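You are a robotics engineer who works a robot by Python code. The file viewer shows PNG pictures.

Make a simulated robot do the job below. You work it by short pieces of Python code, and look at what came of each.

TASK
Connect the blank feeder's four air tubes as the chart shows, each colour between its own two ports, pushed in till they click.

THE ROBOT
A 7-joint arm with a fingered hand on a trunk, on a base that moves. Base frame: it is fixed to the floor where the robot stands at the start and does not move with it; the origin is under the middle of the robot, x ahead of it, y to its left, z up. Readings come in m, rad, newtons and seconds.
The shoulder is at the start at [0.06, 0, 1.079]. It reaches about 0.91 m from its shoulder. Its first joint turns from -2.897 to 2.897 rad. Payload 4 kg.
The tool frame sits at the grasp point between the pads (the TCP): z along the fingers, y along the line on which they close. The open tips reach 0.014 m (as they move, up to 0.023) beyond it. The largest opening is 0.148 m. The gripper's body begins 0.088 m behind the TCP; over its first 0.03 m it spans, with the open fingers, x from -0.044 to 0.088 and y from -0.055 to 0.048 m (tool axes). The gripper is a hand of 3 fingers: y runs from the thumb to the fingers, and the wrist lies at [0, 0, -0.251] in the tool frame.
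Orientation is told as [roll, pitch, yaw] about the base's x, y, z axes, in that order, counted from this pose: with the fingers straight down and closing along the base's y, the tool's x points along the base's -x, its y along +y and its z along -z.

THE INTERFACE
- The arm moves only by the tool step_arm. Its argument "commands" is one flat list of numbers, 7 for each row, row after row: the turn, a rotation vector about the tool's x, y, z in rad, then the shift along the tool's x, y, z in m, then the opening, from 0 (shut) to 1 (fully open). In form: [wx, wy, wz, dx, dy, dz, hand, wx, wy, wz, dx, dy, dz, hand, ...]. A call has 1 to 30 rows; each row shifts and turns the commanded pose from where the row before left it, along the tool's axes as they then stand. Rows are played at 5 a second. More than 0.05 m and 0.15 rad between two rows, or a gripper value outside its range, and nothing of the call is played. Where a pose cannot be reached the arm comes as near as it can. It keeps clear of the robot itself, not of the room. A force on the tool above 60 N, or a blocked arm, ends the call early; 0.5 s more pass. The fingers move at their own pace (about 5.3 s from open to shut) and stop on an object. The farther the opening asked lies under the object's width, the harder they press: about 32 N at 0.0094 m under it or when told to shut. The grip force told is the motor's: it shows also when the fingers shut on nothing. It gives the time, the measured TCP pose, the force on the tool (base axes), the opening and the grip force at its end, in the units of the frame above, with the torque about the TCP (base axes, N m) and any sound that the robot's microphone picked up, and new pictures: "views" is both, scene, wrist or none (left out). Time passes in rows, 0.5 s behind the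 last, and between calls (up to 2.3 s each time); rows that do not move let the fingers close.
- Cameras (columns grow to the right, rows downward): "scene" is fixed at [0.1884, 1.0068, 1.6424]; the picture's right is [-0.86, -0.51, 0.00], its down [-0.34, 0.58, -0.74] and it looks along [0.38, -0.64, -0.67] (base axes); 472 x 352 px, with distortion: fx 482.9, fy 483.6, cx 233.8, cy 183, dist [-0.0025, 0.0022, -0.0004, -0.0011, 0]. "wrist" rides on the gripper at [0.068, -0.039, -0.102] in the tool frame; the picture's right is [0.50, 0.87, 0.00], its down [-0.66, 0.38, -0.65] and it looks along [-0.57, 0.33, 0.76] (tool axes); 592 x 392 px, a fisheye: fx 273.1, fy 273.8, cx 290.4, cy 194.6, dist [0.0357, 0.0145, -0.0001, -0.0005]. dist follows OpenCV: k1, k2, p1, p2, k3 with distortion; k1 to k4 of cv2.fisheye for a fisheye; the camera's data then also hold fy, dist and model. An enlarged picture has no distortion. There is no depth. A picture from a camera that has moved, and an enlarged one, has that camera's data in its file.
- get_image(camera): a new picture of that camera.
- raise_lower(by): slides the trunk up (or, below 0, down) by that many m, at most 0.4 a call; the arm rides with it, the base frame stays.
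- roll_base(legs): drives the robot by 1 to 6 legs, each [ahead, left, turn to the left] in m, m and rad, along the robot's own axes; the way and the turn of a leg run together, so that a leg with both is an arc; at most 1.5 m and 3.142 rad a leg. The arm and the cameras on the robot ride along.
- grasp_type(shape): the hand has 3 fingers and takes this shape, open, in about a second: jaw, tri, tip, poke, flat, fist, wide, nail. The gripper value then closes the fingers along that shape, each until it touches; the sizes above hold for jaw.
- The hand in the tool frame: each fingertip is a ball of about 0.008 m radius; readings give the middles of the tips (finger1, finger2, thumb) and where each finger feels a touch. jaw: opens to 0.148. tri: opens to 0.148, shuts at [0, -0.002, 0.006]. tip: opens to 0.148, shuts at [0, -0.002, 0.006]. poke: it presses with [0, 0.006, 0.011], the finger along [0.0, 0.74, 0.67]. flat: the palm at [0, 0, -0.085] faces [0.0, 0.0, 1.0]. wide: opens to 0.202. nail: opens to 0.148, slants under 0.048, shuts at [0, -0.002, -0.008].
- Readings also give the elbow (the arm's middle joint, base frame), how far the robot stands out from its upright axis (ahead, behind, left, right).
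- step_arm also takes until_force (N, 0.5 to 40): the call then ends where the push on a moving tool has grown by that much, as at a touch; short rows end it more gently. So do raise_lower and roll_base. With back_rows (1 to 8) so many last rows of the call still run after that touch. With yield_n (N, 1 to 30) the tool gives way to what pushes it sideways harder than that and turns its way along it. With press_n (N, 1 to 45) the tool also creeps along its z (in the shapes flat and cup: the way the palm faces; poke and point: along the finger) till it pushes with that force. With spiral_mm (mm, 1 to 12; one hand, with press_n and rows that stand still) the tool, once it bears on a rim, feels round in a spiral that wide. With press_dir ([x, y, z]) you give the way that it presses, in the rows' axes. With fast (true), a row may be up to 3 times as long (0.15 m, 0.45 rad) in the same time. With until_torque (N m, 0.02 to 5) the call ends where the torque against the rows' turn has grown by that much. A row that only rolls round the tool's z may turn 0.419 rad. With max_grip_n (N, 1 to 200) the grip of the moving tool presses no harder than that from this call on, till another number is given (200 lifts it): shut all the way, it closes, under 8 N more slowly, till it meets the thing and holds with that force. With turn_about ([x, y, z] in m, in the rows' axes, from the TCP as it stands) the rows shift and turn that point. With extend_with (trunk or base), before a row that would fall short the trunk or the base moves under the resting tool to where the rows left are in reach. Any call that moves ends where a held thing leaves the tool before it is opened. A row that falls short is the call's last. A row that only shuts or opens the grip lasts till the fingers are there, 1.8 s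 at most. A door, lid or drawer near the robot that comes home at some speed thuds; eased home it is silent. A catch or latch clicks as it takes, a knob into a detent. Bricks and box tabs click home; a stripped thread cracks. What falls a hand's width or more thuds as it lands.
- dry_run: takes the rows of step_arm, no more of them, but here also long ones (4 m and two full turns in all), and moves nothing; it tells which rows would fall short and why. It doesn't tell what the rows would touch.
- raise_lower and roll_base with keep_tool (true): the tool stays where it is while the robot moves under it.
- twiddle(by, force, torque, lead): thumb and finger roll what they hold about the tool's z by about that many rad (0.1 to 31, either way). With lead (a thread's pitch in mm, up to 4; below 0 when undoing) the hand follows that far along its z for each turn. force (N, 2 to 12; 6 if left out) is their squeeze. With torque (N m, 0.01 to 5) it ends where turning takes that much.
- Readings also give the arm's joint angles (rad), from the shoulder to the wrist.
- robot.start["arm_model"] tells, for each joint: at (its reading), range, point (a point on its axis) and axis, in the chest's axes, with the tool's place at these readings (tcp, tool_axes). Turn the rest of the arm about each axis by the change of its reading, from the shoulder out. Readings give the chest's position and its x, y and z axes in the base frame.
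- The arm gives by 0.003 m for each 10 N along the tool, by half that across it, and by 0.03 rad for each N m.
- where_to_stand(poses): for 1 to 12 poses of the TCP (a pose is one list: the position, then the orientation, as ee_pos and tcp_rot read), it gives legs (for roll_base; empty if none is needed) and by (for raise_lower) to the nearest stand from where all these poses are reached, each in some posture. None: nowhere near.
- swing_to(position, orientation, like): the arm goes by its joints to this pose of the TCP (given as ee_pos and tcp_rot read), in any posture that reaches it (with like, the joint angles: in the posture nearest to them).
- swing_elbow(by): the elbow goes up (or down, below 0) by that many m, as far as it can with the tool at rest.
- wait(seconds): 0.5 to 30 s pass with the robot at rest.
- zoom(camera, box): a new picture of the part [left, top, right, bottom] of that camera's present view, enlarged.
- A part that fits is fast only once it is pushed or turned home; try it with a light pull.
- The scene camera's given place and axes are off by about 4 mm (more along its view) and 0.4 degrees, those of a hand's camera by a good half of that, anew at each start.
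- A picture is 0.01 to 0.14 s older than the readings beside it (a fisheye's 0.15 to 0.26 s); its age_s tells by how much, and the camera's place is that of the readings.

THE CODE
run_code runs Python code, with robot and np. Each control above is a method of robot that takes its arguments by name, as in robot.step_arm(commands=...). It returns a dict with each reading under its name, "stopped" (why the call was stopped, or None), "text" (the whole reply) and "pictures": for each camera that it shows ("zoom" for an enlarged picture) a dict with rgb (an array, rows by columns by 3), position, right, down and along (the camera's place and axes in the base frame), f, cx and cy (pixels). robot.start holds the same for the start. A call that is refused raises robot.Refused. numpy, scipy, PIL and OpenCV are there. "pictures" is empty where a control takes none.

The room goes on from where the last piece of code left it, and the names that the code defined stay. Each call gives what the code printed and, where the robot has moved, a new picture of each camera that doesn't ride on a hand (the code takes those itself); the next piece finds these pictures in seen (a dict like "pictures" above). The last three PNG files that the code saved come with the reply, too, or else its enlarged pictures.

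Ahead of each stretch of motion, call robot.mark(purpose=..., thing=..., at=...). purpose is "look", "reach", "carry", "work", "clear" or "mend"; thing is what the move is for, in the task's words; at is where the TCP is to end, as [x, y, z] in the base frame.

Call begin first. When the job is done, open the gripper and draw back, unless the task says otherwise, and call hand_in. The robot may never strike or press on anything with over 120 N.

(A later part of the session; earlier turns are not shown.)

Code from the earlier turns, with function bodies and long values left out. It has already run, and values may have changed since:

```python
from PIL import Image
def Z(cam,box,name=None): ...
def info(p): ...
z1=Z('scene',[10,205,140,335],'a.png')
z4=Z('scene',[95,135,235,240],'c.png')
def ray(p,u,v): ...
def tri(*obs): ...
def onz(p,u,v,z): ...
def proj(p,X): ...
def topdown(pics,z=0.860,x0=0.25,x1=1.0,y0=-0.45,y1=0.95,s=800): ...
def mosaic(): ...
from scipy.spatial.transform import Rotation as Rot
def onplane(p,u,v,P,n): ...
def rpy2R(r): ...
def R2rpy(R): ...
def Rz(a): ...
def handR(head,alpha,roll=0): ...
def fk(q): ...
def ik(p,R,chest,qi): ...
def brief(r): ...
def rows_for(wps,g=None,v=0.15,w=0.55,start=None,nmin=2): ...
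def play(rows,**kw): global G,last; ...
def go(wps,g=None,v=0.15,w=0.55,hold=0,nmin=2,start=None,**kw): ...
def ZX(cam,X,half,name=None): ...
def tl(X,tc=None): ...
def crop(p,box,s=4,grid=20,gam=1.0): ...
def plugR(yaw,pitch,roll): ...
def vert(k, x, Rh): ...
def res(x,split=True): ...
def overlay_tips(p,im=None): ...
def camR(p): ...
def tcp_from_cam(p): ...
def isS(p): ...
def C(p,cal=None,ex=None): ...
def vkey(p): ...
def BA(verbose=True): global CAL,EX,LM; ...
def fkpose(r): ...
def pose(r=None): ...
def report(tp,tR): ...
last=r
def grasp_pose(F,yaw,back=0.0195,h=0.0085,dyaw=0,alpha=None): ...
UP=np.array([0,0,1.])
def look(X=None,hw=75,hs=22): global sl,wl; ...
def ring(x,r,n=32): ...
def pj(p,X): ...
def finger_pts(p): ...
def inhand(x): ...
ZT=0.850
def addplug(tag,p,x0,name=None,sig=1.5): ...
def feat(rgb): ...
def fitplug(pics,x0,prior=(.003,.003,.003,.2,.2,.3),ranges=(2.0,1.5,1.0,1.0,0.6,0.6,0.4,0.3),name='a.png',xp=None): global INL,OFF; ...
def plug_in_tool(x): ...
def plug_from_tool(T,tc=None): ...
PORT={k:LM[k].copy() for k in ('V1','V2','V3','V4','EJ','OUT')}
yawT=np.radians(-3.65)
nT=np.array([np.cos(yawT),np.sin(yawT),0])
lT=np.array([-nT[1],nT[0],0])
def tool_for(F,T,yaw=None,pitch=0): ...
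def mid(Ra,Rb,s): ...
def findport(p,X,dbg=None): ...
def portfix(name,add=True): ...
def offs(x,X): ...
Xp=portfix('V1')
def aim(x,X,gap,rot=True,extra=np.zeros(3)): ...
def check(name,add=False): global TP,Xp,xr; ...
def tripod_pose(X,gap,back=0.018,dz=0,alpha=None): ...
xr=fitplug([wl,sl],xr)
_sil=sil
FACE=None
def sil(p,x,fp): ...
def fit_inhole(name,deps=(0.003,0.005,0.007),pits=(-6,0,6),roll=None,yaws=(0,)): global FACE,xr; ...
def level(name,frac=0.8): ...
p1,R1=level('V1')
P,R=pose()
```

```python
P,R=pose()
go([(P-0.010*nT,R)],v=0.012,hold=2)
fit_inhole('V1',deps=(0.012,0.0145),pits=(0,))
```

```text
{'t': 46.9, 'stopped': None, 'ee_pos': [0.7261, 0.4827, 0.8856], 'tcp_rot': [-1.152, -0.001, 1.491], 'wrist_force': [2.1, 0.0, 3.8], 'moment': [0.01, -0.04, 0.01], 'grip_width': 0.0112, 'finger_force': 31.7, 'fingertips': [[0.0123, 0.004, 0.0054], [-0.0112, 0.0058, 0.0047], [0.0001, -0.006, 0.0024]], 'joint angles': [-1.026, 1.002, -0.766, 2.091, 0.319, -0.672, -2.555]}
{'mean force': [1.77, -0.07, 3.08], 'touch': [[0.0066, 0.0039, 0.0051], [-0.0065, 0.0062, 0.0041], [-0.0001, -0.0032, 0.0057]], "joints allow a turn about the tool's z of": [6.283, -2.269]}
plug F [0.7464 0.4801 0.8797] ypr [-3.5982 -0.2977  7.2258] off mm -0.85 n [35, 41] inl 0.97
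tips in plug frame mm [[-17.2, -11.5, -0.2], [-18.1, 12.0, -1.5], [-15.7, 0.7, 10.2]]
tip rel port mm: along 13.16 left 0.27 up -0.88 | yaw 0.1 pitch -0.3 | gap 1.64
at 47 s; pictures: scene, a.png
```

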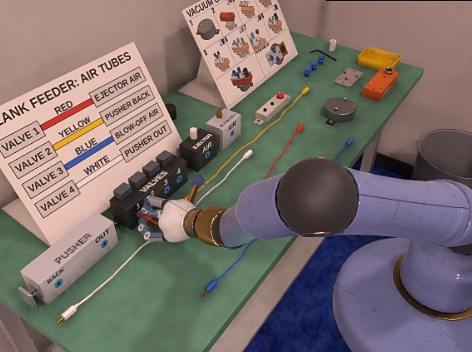

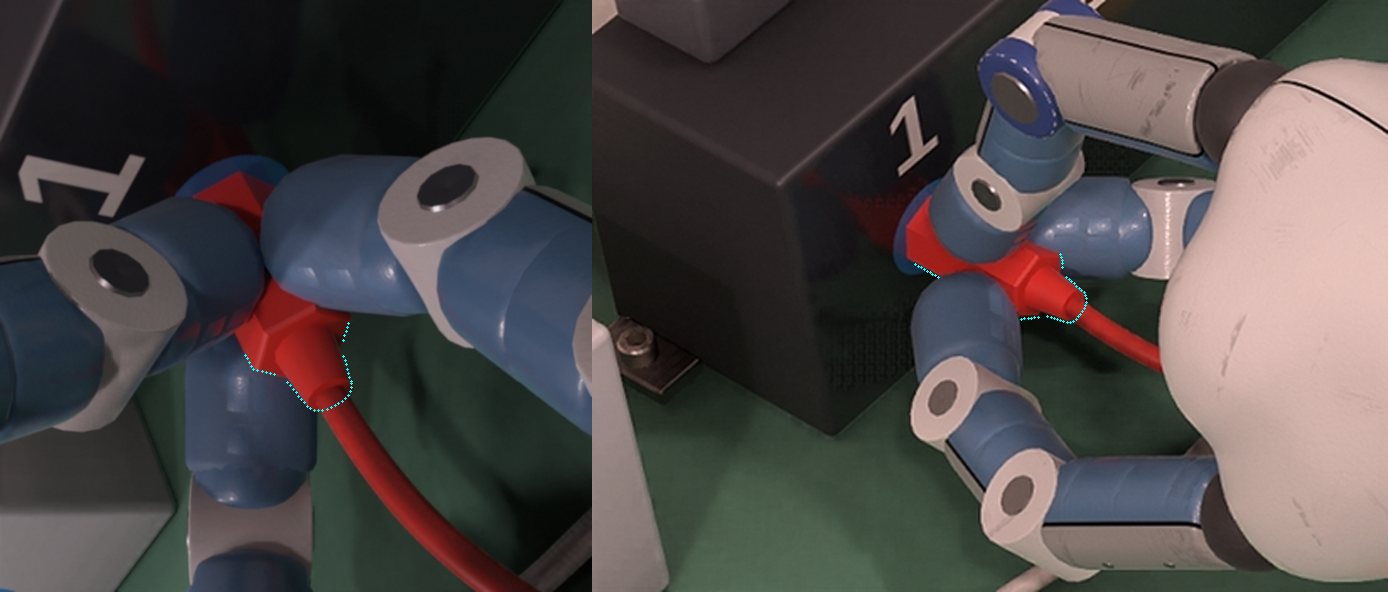

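```python
P,R=pose()
go([(P-0.0025*nT-0.0005*UP,R)],v=0.012)
fit_inhole('V1',deps=(0.012,0.0145),pits=(0,))
def fit_table(X,yaw,name='b.png',pics=None,span=0.004,yaws=(0,)):
    ps=pics or [ZX('scene',np.array([X[0],X[1],0.857])-0.01*np.array([np.cos(yaw),np.sin(yaw),0]),20)];best=None
    for yw in yaws:
      for dx in (-span,0,span):
        for dy in (-span,0,span):
            try: x=fitplug(ps,[X[0]+dx,X[1]+dy,0.8573,yaw+yw,0,0],prior=(.01,.01,.00005,.3,.001,.2),name=None,ranges=(3,2,1.5,1,.6,.3))
            except Exception: continue
            if best is None or INL>best[0]: best=(INL,x)
    return fitplug(ps,best[1],prior=(.01,.01,.00005,.3,.001,.2),name=name,ranges=(1.5,1,.6,.4,.3))
Fw=onz(C(z1),204,303,0.8573);print(Fw)
xw=fit_table(Fw,np.radians(84))
```

```text
{'t': 47.5, 'stopped': None, 'ee_pos': [0.7256, 0.4826, 0.8851], 'tcp_rot': [-1.152, -0.004, 1.489], 'wrist_force': [6.7, 0.8, 3.8], 'moment': [0.02, -0.11, 0.05], 'grip_width': 0.0106, 'finger_force': 31.5, 'fingertips': [[0.0127, 0.0021, 0.0046], [-0.0109, 0.0069, 0.0052], [0.0001, -0.006, 0.0024]], 'joint angles': [-1.028, 1.004, -0.766, 2.093, 0.323, -0.677, -2.553]}
{'touch': [[0.0071, 0.0038, 0.0051], [-0.0063, 0.0058, 0.0048], [-0.0006, -0.0028, 0.0048]], "joints allow a turn about the tool's z of": [6.283, -2.269]}
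plug F [0.7466 0.48   0.8803] ypr [-3.305  -0.0103  5.9954] off mm -0.03 n [32, 42] inl 0.93
tips in plug frame mm [[-17.6, -11.8, 1.6], [-18.4, 11.8, -3.0], [-16.0, 0.7, 9.9]]
tip rel port mm: along 13.37 left 0.35 up -0.24 | yaw 0.3 pitch -0.0 | gap 1.43
[0.7149 0.7462 0.8573]
plug F [0.715  0.7463 0.8573] ypr [84.6103  0.0049  6.2978] off mm 0.00 n [195] inl 0.97
at 48 s; pictures: scene, a.png, b.png
```

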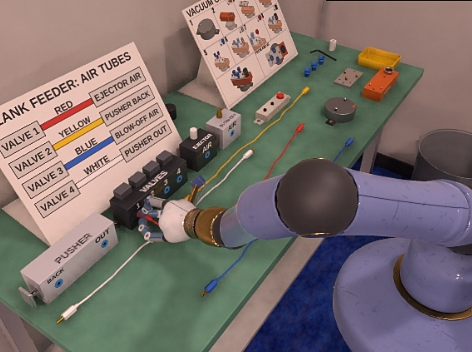

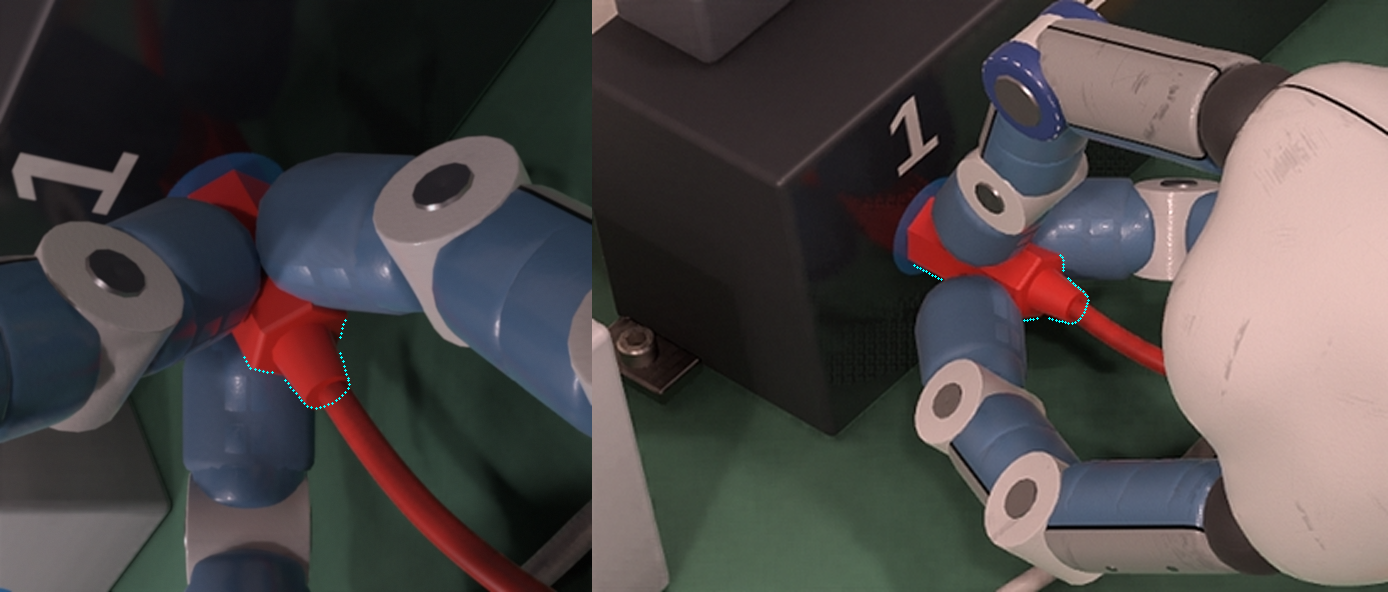

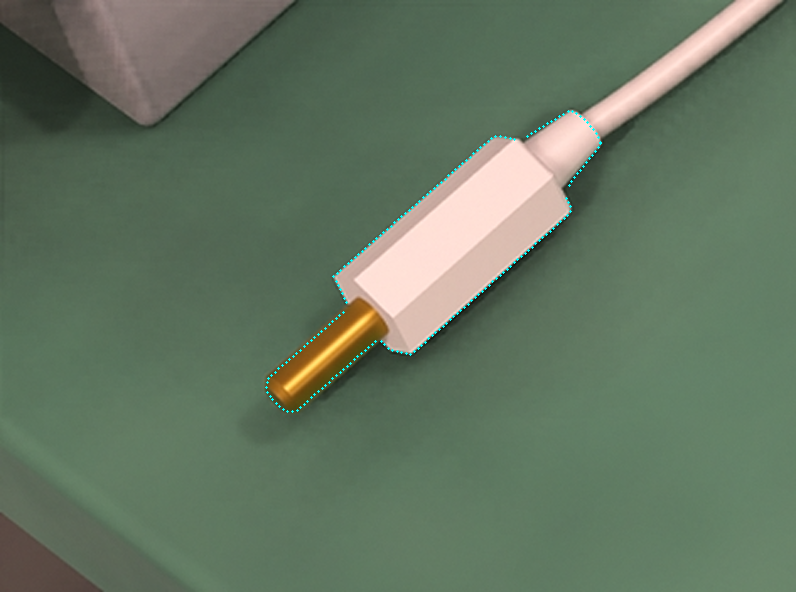

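```python
def hand_spheres(g):
    r=(g*0.148+0.016)/2;o=[]
    for i in range(3):
        a=np.radians([30,150,-90][i]);e=np.array([np.cos(a),np.sin(a),0]);t=e*(r+0.0015)+[0,0,0.005]
        k1=t+e*(0.016 if i<2 else 0.011)+[0,0,-0.015 if i<2 else -0.019];k2=e*(0.044+0.4*r)+[0,0,-0.042];k3=e*0.04+[0,0,-0.095]
        for A,B,r0,r1 in ((t,k1,0.0085,0.0105),(k1,k2,0.0105,0.013),(k2,k3,0.013,0.012)):
            for s in np.linspace(0,1,5): o.append(np.r_[A+(B-A)*s,r0+(r1-r0)*s])
    for a in np.arange(12)*np.pi/6:
        for z in (-0.10,-0.125): o.append([0.037*np.cos(a),0.037*np.sin(a),z,0.012])
    o+=[[0,0,-0.18,0.043],[0,0,-0.251,0.058],[0.068,-0.039,-0.11,0.023],[0.05,-0.029,-0.13,0.015]]
    return np.array(o)
O=PORT['V1'].copy();O[2]=ZT
def TF(X): d=np.array(X)-O;return np.stack([d@nT,d@lT,d[...,2]],-1)
BOX={'blocks':([0,-0.405,0],[0.1,0.262,0.066]),'paddle':([0.005,0.26,0],[0.06,0.30,0.06]),'caps':([0.018,-0.16,0],[0.1,0.02,0.088]),'knobs':([0.02,-0.38,0],[0.1,-0.235,0.102]),'chart':([0.09,-0.32,0],[0.3,0.16,0.4])}
DONE=['V1']
def clearance(rows,skip=()):
    P,R=pose();res={}
    B=dict(BOX)
    for n in DONE:
        s=TF(PORT[n])[1];B[n]=([-0.05,s-0.007,0.02],[0,s+0.007,0.037])
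    for i,r in enumerate(rows):
        P=P+R@r[3:6];R=R@Rot.from_rotvec(r[:3]).as_matrix();S=hand_spheres(r[6]);X=TF(P+S[:,:3]@R.T)
        d={'table':(X[:,2]-S[:,3]).min()}
        for n,(lo,hi) in B.items():
            if n not in skip: d[n]=(np.linalg.norm(X-np.clip(X,lo,hi),axis=1)-S[:,3]).min()
        for n,v in d.items():
            if n not in res or v*1e3<res[n][0]: res[n]=(round(float(v*1e3),1),i)
    print(len(rows),'rows; clearance',{k:v for k,v in res.items() if v[0]<25});return min(v[0] for v in res.values())
PIN=np.array([0,0.0075,0.006])
pg,Rg=grasp_pose(xw[:2],xw[3],back=0.019,h=0.0095,dyaw=np.radians(-14));print(pg)
P,R=pose()
rel=[np.r_[0,0,0,R.T@(0.0015*nT),0.15],np.r_[np.zeros(6),0.15]]
out=rows_for([(P-0.008*nT+0.018*UP,R),(P-0.02*nT+0.045*UP+0.03*lT,mid(R,Rg,0.15)),(pg+[-0.01,-0.03,0.05],mid(R,Rg,0.92)),(pg+0.022*UP,Rg)],g=0.15,v=0.12,start=(P+0.0015*nT,R))
c=clearance(rel+out,skip=('V1',));clearance(rel+out+rows_for([(pg,Rg)],g=0.15,start=(pg+0.022*UP,Rg)))
```

```text
[0.7131 0.7271 0.8691]
18 rows; clearance {'table': (12.4, 0), 'blocks': (-0.9, 1), 'caps': (17.1, 1)}
20 rows; clearance {'table': (-0.6, 19), 'blocks': (-0.9, 1), 'caps': (17.1, 1), 'V1': (1.2, 0)}
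at 48 s; pictures: none, as the robot has not moved
```

```python
rel=[np.r_[0,0,0,R.T@(0.001*nT),0.125],np.r_[np.zeros(6),0.125]]
out=rows_for([(P-0.008*nT+0.016*UP,R),(P-0.02*nT+0.045*UP+0.03*lT,mid(R,Rg,0.15)),(pg+[-0.01,-0.03,0.05],mid(R,Rg,0.92)),(pg+0.020*UP,Rg)],g=0.15,v=0.10,w=0.5,start=(P+0.001*nT,R))
clearance(out[0:],skip=('V1',))
robot.mark(purpose='clear',thing='red tube, left plug',at=(P-0.008*nT+0.016*UP).tolist())
play(rel)
robot.mark(purpose='reach',thing='white tube, left plug',at=pg.tolist())
play(out);report(pg+0.02*UP,Rg)
look(xw[:3]-0.012*plugR(*xw[3:])[:,0]+0.008*UP,75,26);xr=fitplug([wl,sl],xw);inhand(xr)
```

```text
18 rows; clearance {'table': (18.4, 0), 'blocks': (4.2, 0), 'caps': (22.2, 0)}
{'t': 49.7, 'stopped': None, 'ee_pos': [0.7231, 0.4829, 0.8844], 'tcp_rot': [-1.148, 0.0, 1.485], 'wrist_force': [-0.3, -0.3, -0.2], 'moment': [-0.01, 0.02, 0.0], 'grip_width': 0.0209, 'finger_force': 0.0, 'fingertips': [[0.0158, 0.0092, 0.0057], [-0.0161, 0.0102, 0.006], [-0.0004, -0.0181, 0.0067]], 'joint angles': [-1.037, 1.007, -0.77, 2.094, 0.333, -0.668, -2.555]}
{"joints allow a turn about the tool's z of": [6.283, -2.269]}
{'t': 53.8, 'stopped': None, 'ee_pos': [0.7102, 0.7282, 0.8869], 'tcp_rot': [-0.919, -0.002, 2.803], 'wrist_force': [-0.1, -0.3, 0.4], 'moment': [-0.03, -0.01, 0.03], 'grip_width': 0.0222, 'finger_force': 0.0, 'fingertips': [[0.0163, 0.0093, 0.0058], [-0.0161, 0.0102, 0.006], [-0.0007, -0.0184, 0.0065]], 'joint angles': [-0.656, 0.984, -0.483, 1.485, -1.358, -0.941, -2.11]}
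{"joints allow a turn about the tool's z of": [5.061, -0.873]}
err mm [-2.6376 -0.1021 -1.6004] deg [-0.2785  0.1929 -0.0254] | ee-cam [-0.4053  1.8123 -0.9004] fk-cam [-0.1662  1.1936  0.3272]
plug F [0.7145 0.7463 0.8578] ypr [84.9474  0.5375  6.1135] off mm -0.31 n [104, 156] inl 1.00
tips in plug frame mm [[-24.4, -13.2, 19.0], [-16.8, 18.2, 18.1], [-3.2, -1.1, 40.4]]
at 54 s; pictures: scene, a.png
```

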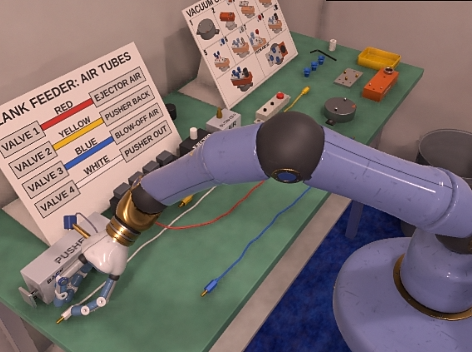

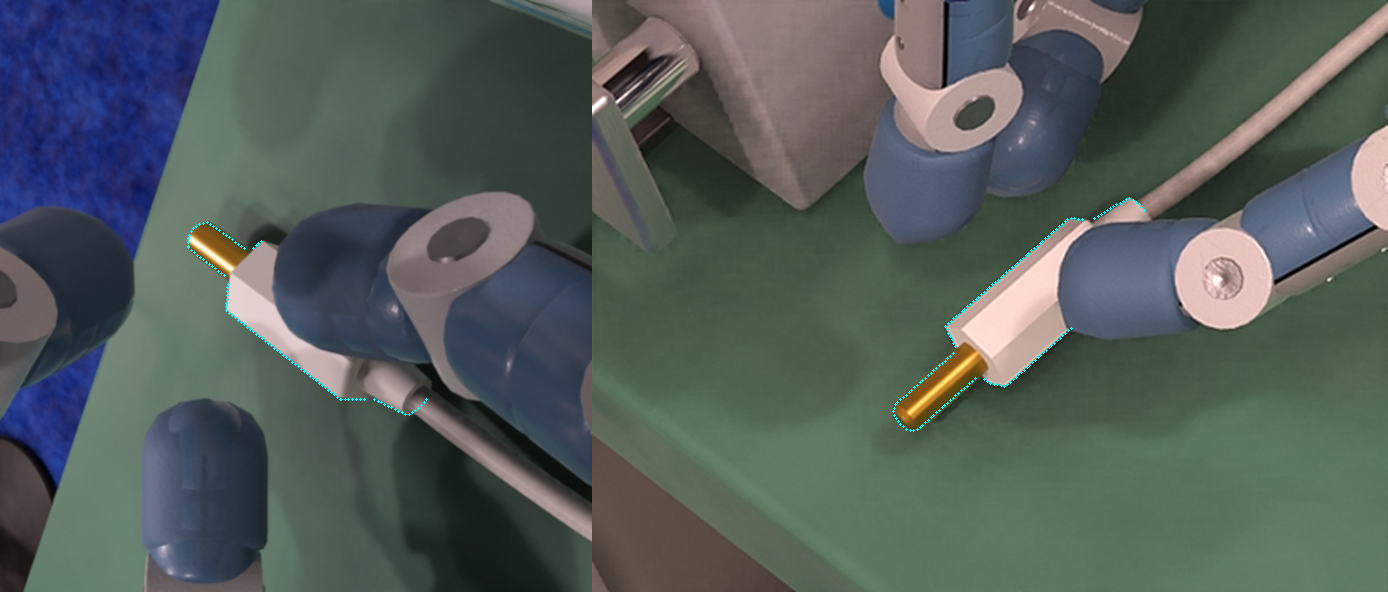

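```python
def descend(x,back=0.018,dyaw=0,g=0.125):
    P,R=pose();Pc=tcp_from_cam(wl)[0]
    pg,Rg=grasp_pose(x[:2]+(P-Pc)[:2],x[3],back=back,h=0.0095,dyaw=dyaw)
    rows=rows_for([(pg+0.010*UP,Rg),(pg+0.003*UP,Rg)],v=0.025)+rows_for([(pg-0.003*UP,Rg)],g=g,v=0.006,start=(pg+0.003*UP,Rg))
    play(rows,until_force=2.0);report(pg,Rg)
descend(xr,0.0175,np.radians(-14))
look();xr=fitplug([wl,sl],xr,name='b.png');inhand(xr)
```

```text
{'t': 56.5, 'stopped': "stopped in row 9: the force on the tool changed by as much as was asked; the commanded pose now lies on the row's line, as far along as the tool got", 'ee_pos': [0.7127, 0.7289, 0.868], 'tcp_rot': [-0.927, -0.001, 2.808], 'wrist_force': [0.7, 0.4, 1.8], 'moment': [0.01, 0.04, 0.03], 'grip_width': 0.0186, 'finger_force': 0.0, 'fingertips': [[0.0148, 0.0072, 0.0048], [-0.015, 0.008, 0.0063], [-0.0001, -0.017, 0.0058]], 'joint angles': [-0.641, 1.031, -0.464, 1.457, -1.33, -0.942, -2.142]}
{'touch': [[0.0185, 0.0147, 0.0113], [-0.0186, 0.0151, 0.0106], None], "joints allow a turn about the tool's z of": [5.061, -0.873], 'stopped in row 9': "the force on the tool changed by as much as was asked; the commanded pose now lies on the row's line, as far along as the tool got"}
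err mm [ 0.8385 -0.6987 -0.3897] deg [ 0.1398  0.1241 -0.0405] | ee-cam [-1.25    0.5987 -1.0665] fk-cam [-1.3534  2.1475  0.1082]
plug F [0.7164 0.7466 0.8572] ypr [80.0001 -0.2688  5.111 ] off mm -0.02 n [93, 153] inl 0.98
tips in plug frame mm [[-21.1, -14.8, 2.8], [-15.7, 14.5, 1.3], [-3.7, -2.6, 21.6]]
at 57 s; pictures: scene, a.png, b.png
```

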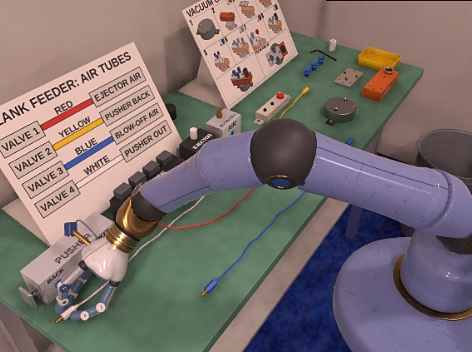

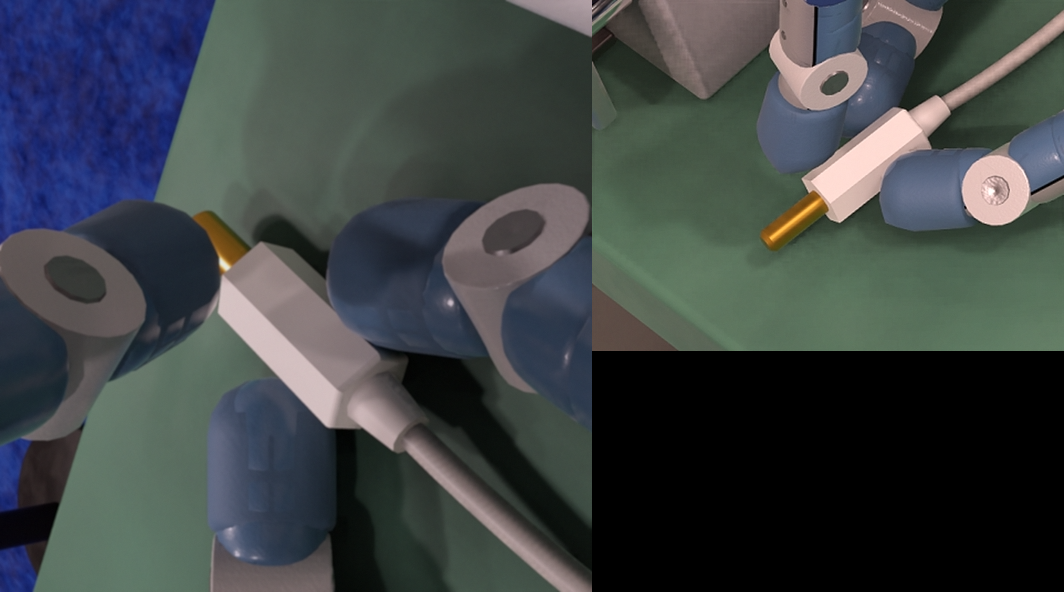

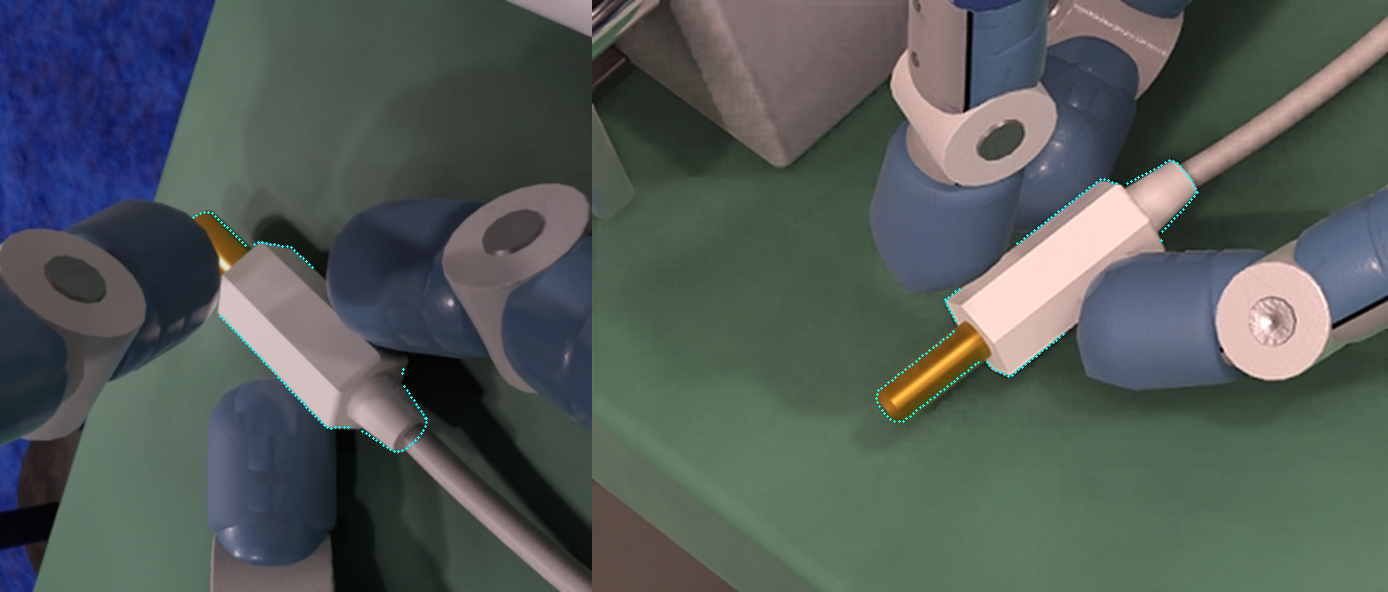

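```python
play([np.r_[np.zeros(6),0.06]]*2,max_grip_n=8)
look();xr=fitplug([wl,sl],xr+[0,0,0.001,-0.05,0,0]);inhand(xr)
```

```text
{'t': 57.6, 'stopped': None, 'ee_pos': [0.7119, 0.7292, 0.8685], 'tcp_rot': [-0.927, -0.001, 2.808], 'wrist_force': [0.6, 0.4, 0.4], 'moment': [0.0, 0.0, 0.01], 'grip_width': 0.0087, 'finger_force': 0.0, 'fingertips': [[0.0129, 0.007, 0.0079], [-0.0132, 0.0071, 0.0061], [0.0, -0.0127, 0.0061]], 'joint angles': [-0.641, 1.028, -0.464, 1.463, -1.328, -0.942, -2.145]}
{'mean force': [0.17, 0.08, 0.55], 'touch': [[0.0064, 0.0087, 0.0072], [-0.0075, 0.0071, 0.0094], None], "joints allow a turn about the tool's z of": [5.061, -0.873]}
plug F [0.7165 0.7485 0.8581] ypr [77.8133 -1.159  10.2398] off mm 0.01 n [76, 139] inl 0.94
tips in plug frame mm [[-19.7, -13.0, 0.6], [-18.0, 13.1, 1.7], [-8.2, -1.4, 17.7]]
at 58 s; pictures: scene, a.png
```

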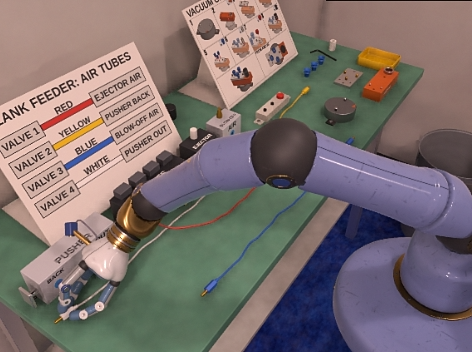

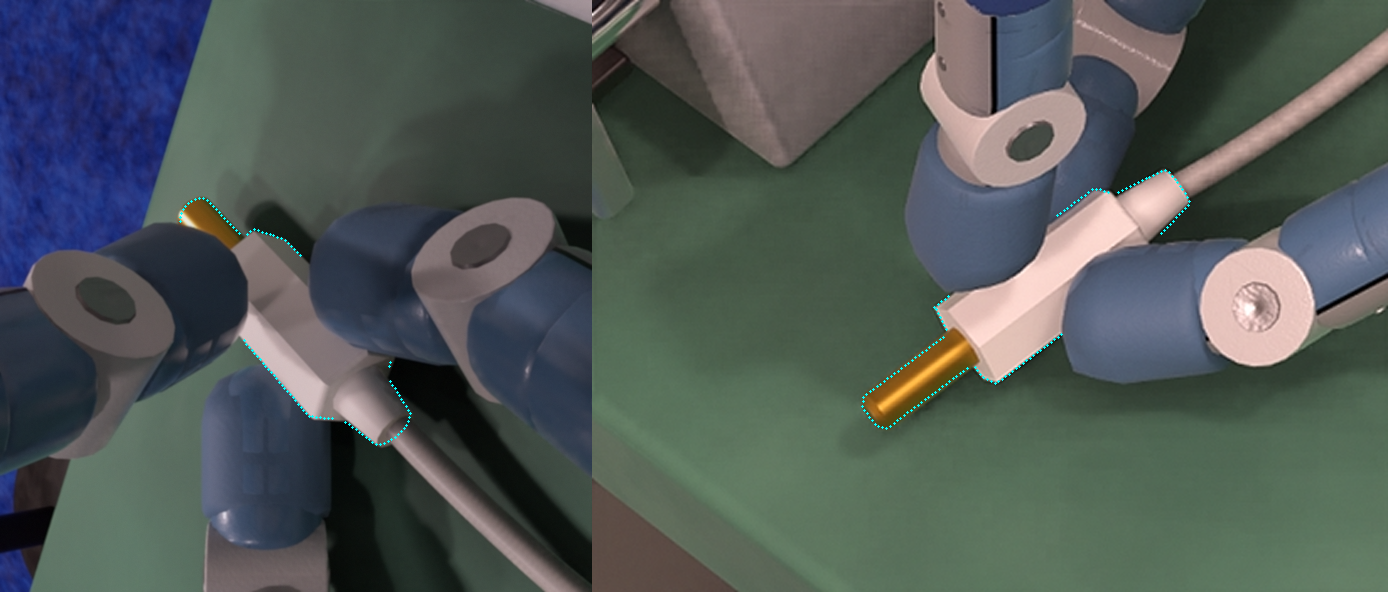

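```python
TP=plug_in_tool(xr)
robot.mark(purpose='carry',thing='white tube, left plug, to PUSHER OUT',at=(PORT['OUT']-0.045*nT+0.01*UP).tolist())
P,R=pose();go([(P+[-0.001,-0.001,0.008],R),(P+[-0.012,-0.012,0.025],Rz(-0.1)@R)],v=0.04)
look();xr=fitplug([wl,sl],plug_from_tool(TP));inhand(xr);TP=plug_in_tool(xr);print(TP[0]*1e3)
```

```text
{'t': 59.5, 'stopped': None, 'ee_pos': [0.7005, 0.717, 0.8931], 'tcp_rot': [-0.928, -0.001, 2.712], 'wrist_force': [-0.4, 0.3, 0.2], 'moment': [0.02, 0.01, 0.04], 'grip_width': 0.0106, 'finger_force': 0.1, 'fingertips': [[0.0123, 0.0066, 0.0068], [-0.0128, 0.0069, 0.0065], [0.0, -0.0127, 0.0061]], 'joint angles': [-0.682, 0.916, -0.473, 1.616, -1.262, -0.878, -2.173]}
{'touch': [[0.0061, 0.0076, 0.0068], [-0.0072, 0.0065, 0.0067], None], "joints allow a turn about the tool's z of": [5.236, -0.873]}
plug F [0.7071 0.7357 0.8844] ypr [69.2971  1.1237 11.1846] off mm 0.96 n [84, 130] inl 0.98
tips in plug frame mm [[-18.7, -12.7, 0.6], [-17.3, 12.4, 0.5], [-6.5, -1.3, 16.2]]
[-1.4479 -3.1534 21.2798]
at 60 s; pictures: scene, a.png
```

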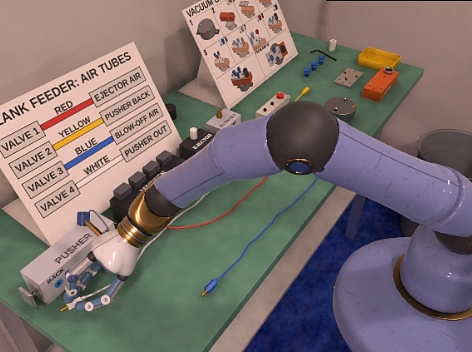

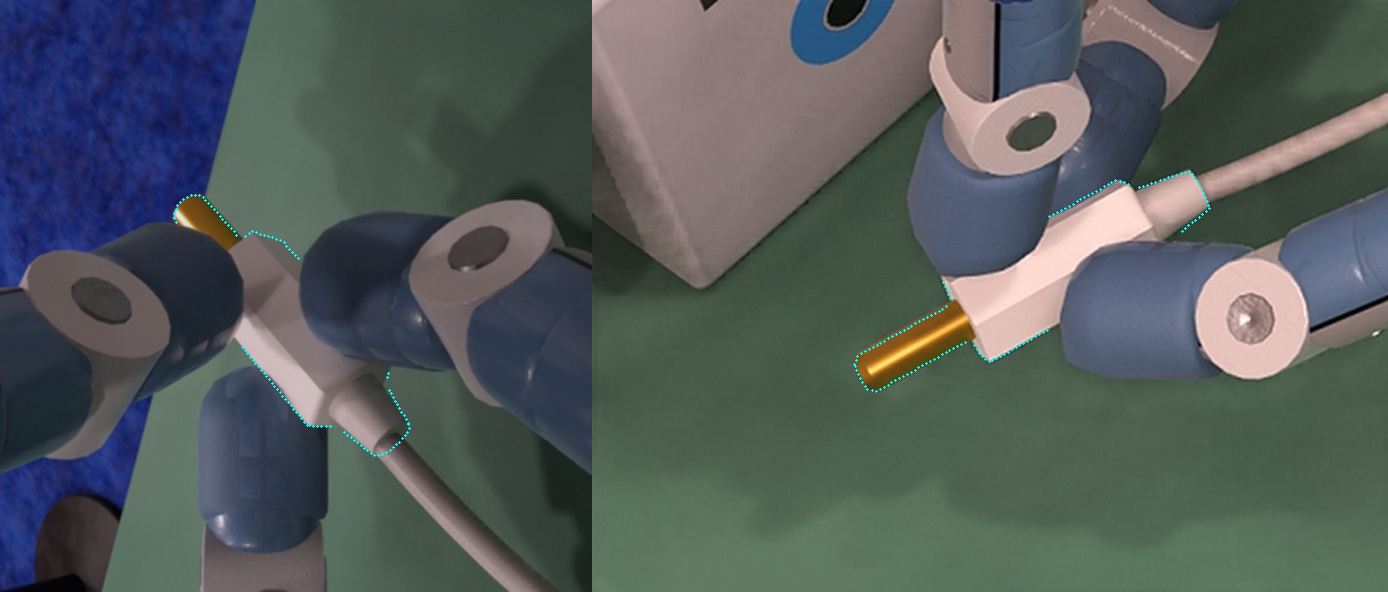

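```python
def port_scene(name,X0):
    p=ZX('scene',X0,20);u=findport(p,X0);return onz(C(p),*u,0.8805)
PORT['V1']=onz(C(z4),*findport(z4,PORT['V1']),0.8805)
for n in ('V2','V3','V4','EJ'): PORT[n]=onz(C(z4),*findport(z4,PORT[n]),0.8805)
PORT['OUT']=onz(C(z1),*findport(z1,PORT['OUT']),0.8805);PORT['BACK']=onz(C(z1),*findport(z1,onz(C(z1),191,211,0.8805)),0.8805)
print(PORT)
pt,Rt=tool_for(PORT['OUT']-0.024*nT,TP);P,R=pose()
rows=rows_for([([0.65,0.738,0.897],mid(R,Rt,0.0)),([0.595,0.732,0.897],mid(R,Rt,0.1)),([0.60,0.66,0.90],mid(R,Rt,0.5)),(pt-0.04*nT+0.005*UP+0.008*lT,mid(R,Rt,0.95)),(pt,Rt)],v=0.12,w=0.5)
clearance(rows)
play(rows);report(pt,Rt)
def register(name):
    uw=findport(wl,PORT[name]);o,d=ray(C(wl),*uw);e=PORT[name]-o;e=e-d*(e@d)
    wl['position']=wl['position']+e;wl['tcp']=sl['tcp']=tcp_from_cam(wl);print('  shift mm',e*1e3)
def check(name):
    global xr,TP,Xp,FACE
    look(PORT[name]-0.02*nT,80,25);register(name);FACE=PORT[name];xr=fitplug([wl,sl],plug_from_tool(TP),ranges=(3,2.5,2,1.5,1,1,.6,.4,.3));FACE=None;inhand(xr);TP=plug_in_tool(xr);Xp=PORT[name];offs(xr,Xp)
check('OUT')
```

```text
port px [150.4975 261.0447] r 10.44 n 42
  port px [197.1223 220.4386] r 10.49 n 40
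  port px [241.6354 182.582 ] r 10.60 n 35
  port px [283.7689 146.3253] r 10.65 n 28
  port px [377.0152  64.6859] r 10.54 n 32
  port px [314.7366 104.0981] r 9.29 n 53
  port px [191.5415 210.7885] r 9.37 n 59
{'V1': array([0.7479, 0.4795, 0.8805]), 'V2': array([0.7453, 0.4334, 0.8805]), 'V3': array([0.742 , 0.3879, 0.8805]), 'V4': array([0.7391, 0.3422, 0.8805]), 'EJ': array([0.7329, 0.2311, 0.8805]), 'OUT': array([0.7545, 0.5852, 0.8805]), 'BACK': array([0.7618, 0.7047, 0.8805])}
20 rows; clearance {'table': (24.0, 19), 'blocks': (22.0, 19)}
{'t': 64.4, 'stopped': None, 'ee_pos': [0.7115, 0.5875, 0.8902], 'tcp_rot': [-0.905, 0.002, 1.432], 'wrist_force': [0.3, 1.0, -0.2], 'moment': [-0.01, -0.01, -0.01], 'grip_width': 0.0094, 'finger_force': 0.1, 'fingertips': [[0.0123, 0.0066, 0.0068], [-0.0122, 0.0063, 0.0059], [0.0, -0.0127, 0.0061]], 'joint angles': [-1.26, 0.998, -0.897, 1.855, 0.346, -0.065, -2.468]}
{'touch': [[0.0071, 0.0081, 0.0073], [-0.0075, 0.0078, 0.0074], None], "joints allow a turn about the tool's z of": [6.283, -2.793]}
err mm [ 0.4357 -0.9717 -0.2296] deg [0.0162 0.1151 0.0762] | ee-cam [-1.1861  0.8996 -1.0324] fk-cam [-1.4838  0.9497 -0.3817]
  port px [222.0905 244.3516] r 9.36 n 84
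  shift mm [-0.6262 -0.3383 -0.8576]
plug F [0.731  0.5855 0.8791] ypr [-2.5076 -0.036   7.8818] off mm -0.38 n [77, 48] inl 0.99
tips in plug frame mm [[-18.6, -11.7, 2.4], [-16.8, 12.7, 3.1], [-6.1, -0.6, 18.0]]
tip rel port mm: along -8.75 left -0.92 up -1.38 | yaw 1.1 pitch -0.0 | gap 23.54
at 64 s; pictures: scene, a.png
```

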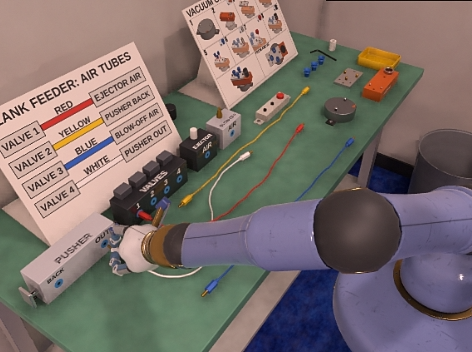

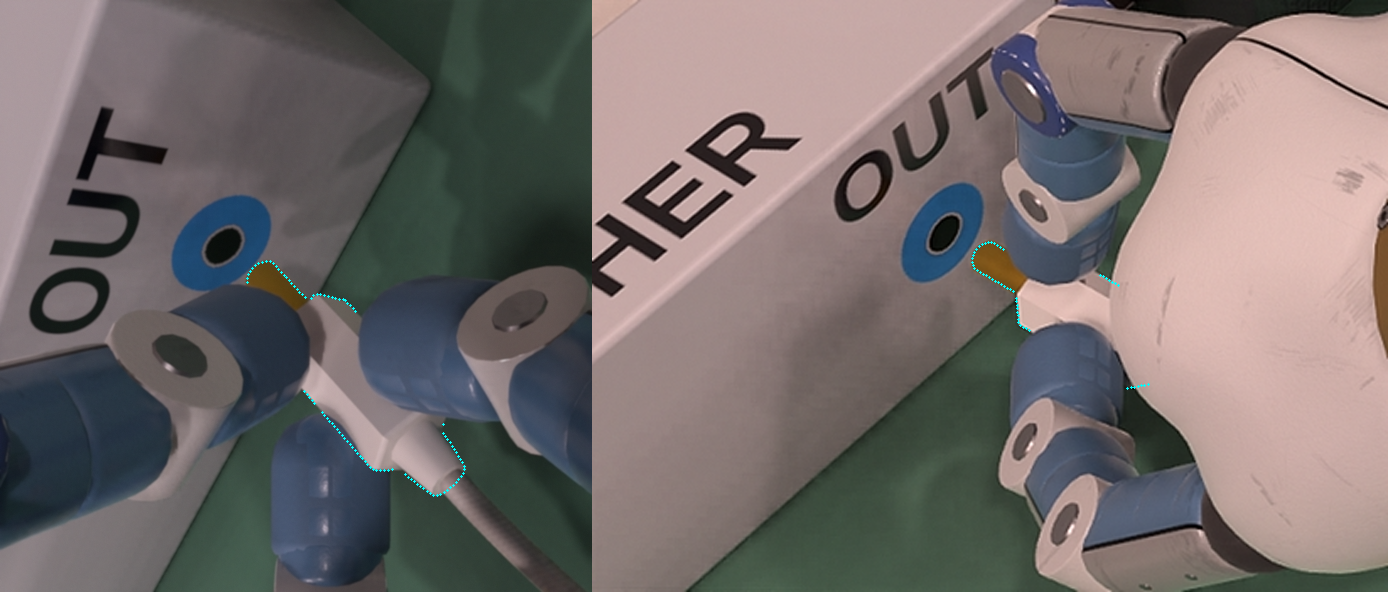

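```python
robot.mark(purpose='work',thing='white tube, left plug, into PUSHER OUT',at=aim(xr,Xp,0)[0].tolist())
a1=aim(xr,Xp,0.020,False);a2=aim(xr,Xp,0.0168,False)
go([a1,a2],v=0.015);check('OUT')
```

```text
{'t': 65.5, 'stopped': None, 'ee_pos': [0.7173, 0.5898, 0.8927], 'tcp_rot': [-0.905, 0.002, 1.432], 'wrist_force': [-0.4, -0.2, -0.5], 'moment': [-0.04, 0.0, 0.0], 'grip_width': 0.0094, 'finger_force': 0.2, 'fingertips': [[0.0114, 0.0063, 0.0054], [-0.0117, 0.0072, 0.0055], [0.0, -0.0127, 0.0061]], 'joint angles': [-1.244, 1.004, -0.894, 1.829, 0.339, -0.051, -2.468]}
{'touch': [[0.0069, 0.0086, 0.0068], [-0.0061, 0.0081, 0.008], None], "joints allow a turn about the tool's z of": [6.283, -2.793]}
  port px [219.4732 245.8038] r 9.44 n 59
  shift mm [ 0.4584 -0.7092  0.0509]
plug F [0.7383 0.5869 0.8807] ypr [-3.2893 -0.5776  7.1966] off mm 0.26 n [58, 40] inl 0.93
tips in plug frame mm [[-20.4, -10.5, 3.1], [-19.0, 12.6, 2.3], [-7.4, -0.1, 17.7]]
tip rel port mm: along -1.51 left 0.73 up 0.06 | yaw 0.4 pitch -0.6 | gap 16.31
at 65 s; pictures: scene, a.png
```

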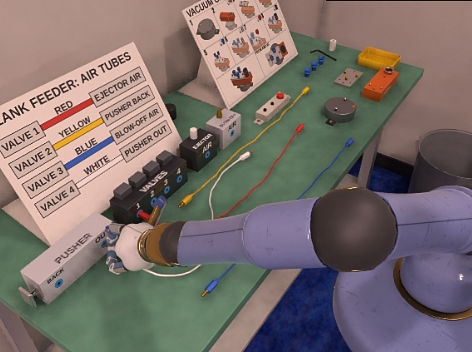

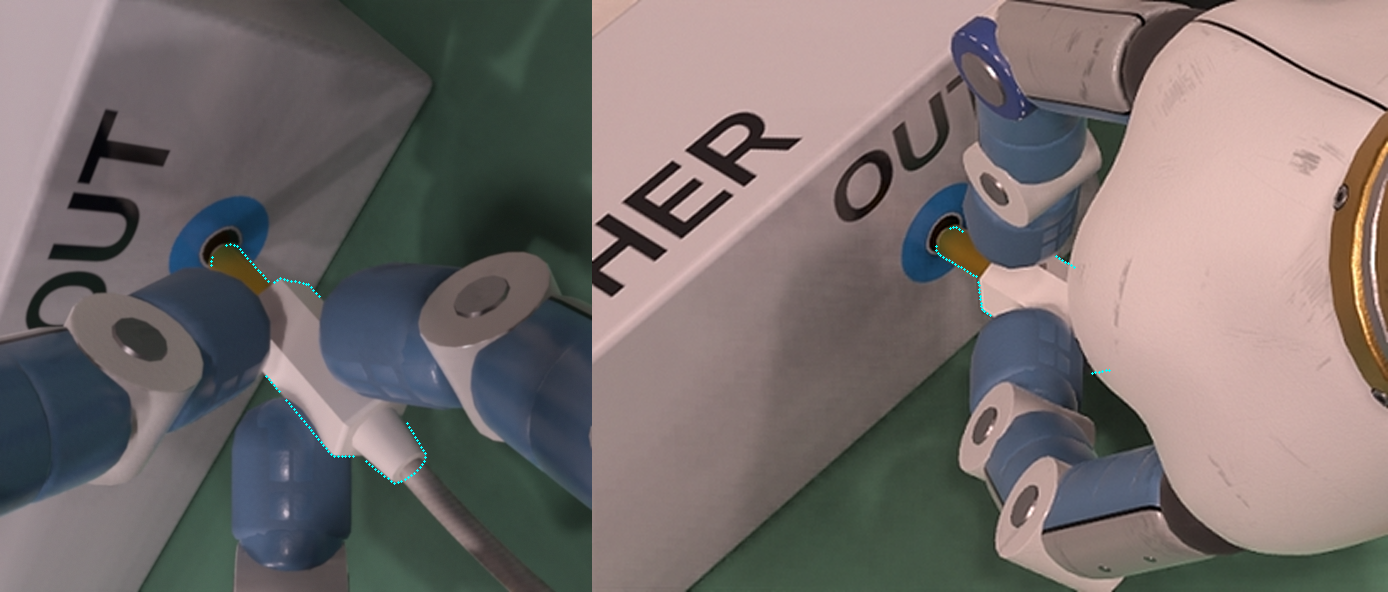

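```python
a1=aim(xr,Xp,0.0152,False,0.0002*lT);a2=aim(xr,Xp,0.008,False,0.0002*lT)
go([a1,a2],v=0.008,until_force=3);check('OUT')
```

```text
{'t': 67.3, 'stopped': "stopped in row 7: the force on the tool changed by as much as was asked; the commanded pose now lies on the row's line, as far along as the tool got", 'ee_pos': [0.7226, 0.5878, 0.8913], 'tcp_rot': [-0.906, -0.001, 1.434], 'wrist_force': [-0.9, 0.9, 0.4], 'moment': [-0.01, -0.02, 0.0], 'grip_width': 0.0094, 'finger_force': 0.1, 'fingertips': [[0.0114, 0.0063, 0.0054], [-0.0117, 0.0072, 0.0055], [0.0, -0.0127, 0.0061]], 'joint angles': [-1.225, 1.005, -0.887, 1.812, 0.33, -0.051, -2.466]}
{'touch': [[0.0077, 0.0081, 0.0075], [-0.0075, 0.0091, 0.0088], None], "joints allow a turn about the tool's z of": [6.283, -2.793], 'stopped in row 7': "the force on the tool changed by as much as was asked; the commanded pose now lies on the row's line, as far along as the tool got"}
  port px [216.1363 243.6663] r 9.53 n 46
  shift mm [ 1.1378 -1.0783  0.4215]
plug F [0.744  0.5855 0.8801] ypr [-2.0082  0.1089  6.2366] off mm 0.14 n [45, 22] inl 0.97
tips in plug frame mm [[-20.9, -10.2, 2.7], [-19.1, 12.9, 1.9], [-7.5, -0.1, 17.2]]
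tip rel port mm: along 4.23 left 0.04 up -0.39 | yaw 1.6 pitch 0.1 | gap 10.56
at 67 s; pictures: scene, a.png
```

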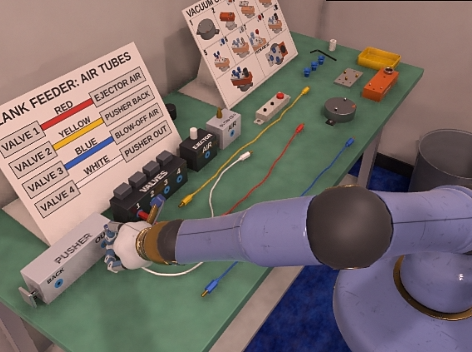

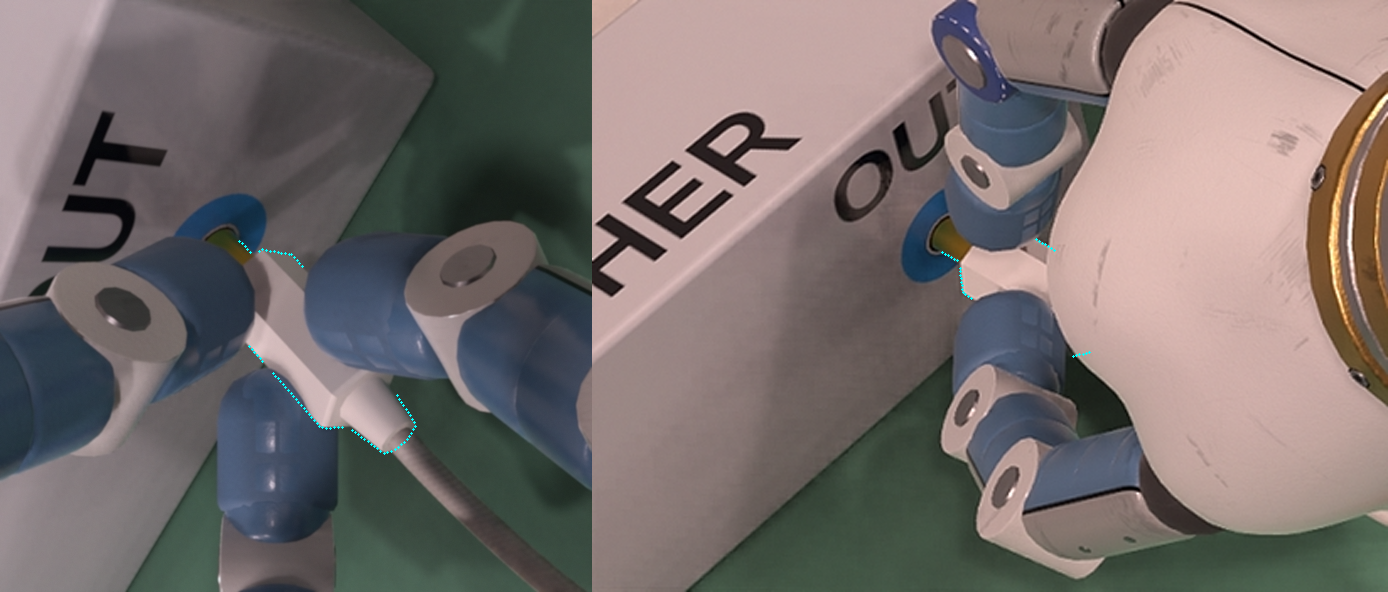

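```python
def regrip(name,gap=0.0106):
    pt,Rt=tripod_pose(PORT[name],gap,back=0.019,dz=-0.0003)
    P,R=pose();rows=[np.r_[np.zeros(6),0.15]]+rows_for([(pt,Rt)],g=0.15,v=0.02,w=0.3)
    clearance(rows);play(rows);report(pt,Rt);fit_inhole(name,deps=(0.003,0.005),pits=(7,))
    return pt,Rt
pt,Rt=regrip('OUT')
```

```text
8 rows; clearance {'table': (8.0, 7), 'blocks': (5.8, 0)}
{'t': 69.8, 'stopped': None, 'ee_pos': [0.719, 0.5882, 0.883], 'tcp_rot': [-1.224, 0.006, 1.507], 'wrist_force': [0.0, 0.1, 0.0], 'moment': [0.03, 0.01, 0.02], 'grip_width': 0.022, 'finger_force': 0.1, 'fingertips': [[0.0118, 0.0076, 0.0037], [-0.0144, 0.0112, 0.0047], [0.0, -0.0194, 0.0061]], 'joint angles': [-1.401, 1.295, -1.007, 1.932, 0.525, -0.412, -2.358]}
{'touch': [[0.0062, 0.0088, 0.004], [-0.0071, 0.0098, 0.0058], None], "joints allow a turn about the tool's z of": [6.283, -2.618]}
err mm [ 0.5488 -0.1817  1.0253] deg [-0.2948 -0.046  -0.0556] | ee-cam [-1.3761  1.4416 -0.4162] fk-cam [-0.7529  1.5138  0.6163]
plug F [0.7438 0.5865 0.8799] ypr [-2.6928  6.7241  2.3657] off mm 0.45 n [7, 13] inl 0.80
tips in plug frame mm [[-23.7, -12.3, -2.2], [-23.9, 13.9, -6.0], [-9.2, -0.6, 20.8]]
tip rel port mm: along 3.94 left 0.92 up 1.10 | yaw 1.0 pitch 6.7 | gap 10.76
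at 71 s; pictures: scene, a.png
```

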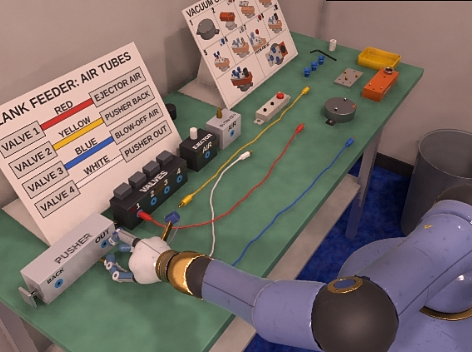

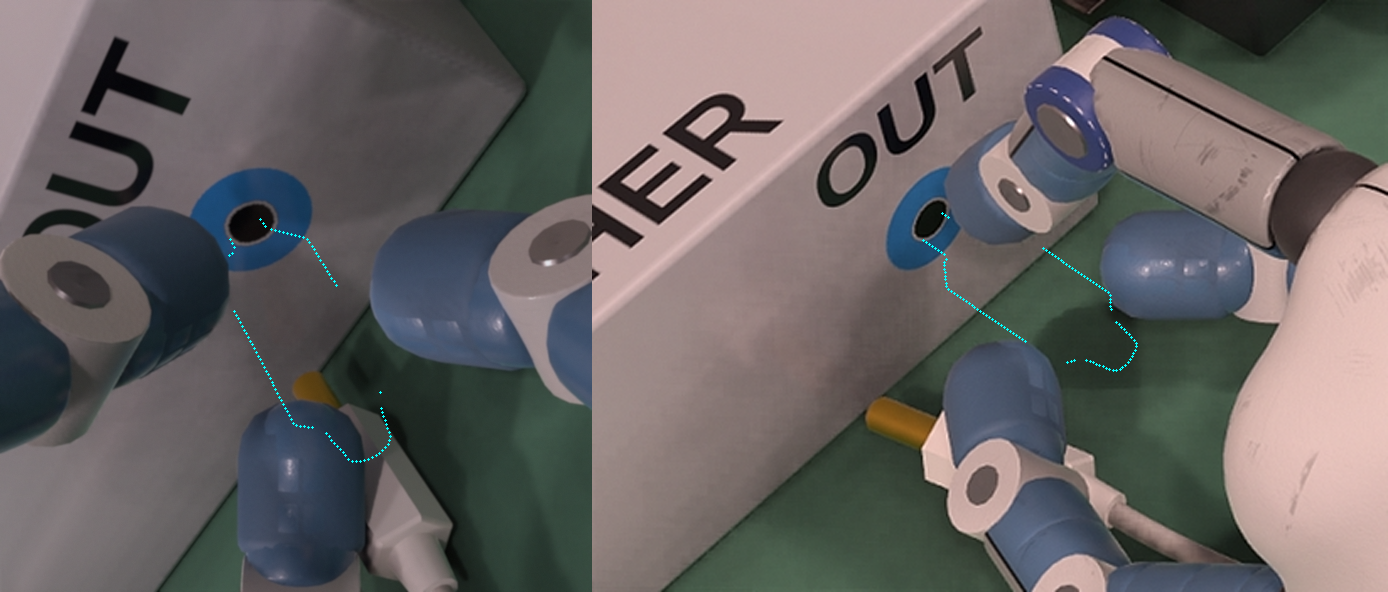

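```python
Fw=onz(C(sl),(940-592)*351/592,437*351/592,0.8573);print(Fw)
look(Fw-0.012*nT,75,24)
xw=fit_table(Fw,yawT,'a.png',pics=[wl,sl],span=0.002,yaws=(-0.15,0,0.15));inhand(xw);print(TF(xw[:3]))
Image.fromarray(topdown([C(p) for p in mosaic()],z=0.853)).save('b.png')
```

```text
[0.7368 0.6076 0.8573]
plug F [0.7348 0.608  0.8569] ypr [5.6793 0.0156 7.3379] off mm -0.77 n [93, 67] inl 0.99
tips in plug frame mm [[-17.9, -31.0, 18.0], [-13.9, -5.1, 14.2], [-4.7, -21.1, 42.5]]
[-0.0213  0.1272  0.0069]
at 71 s; pictures: a.png, b.png
```

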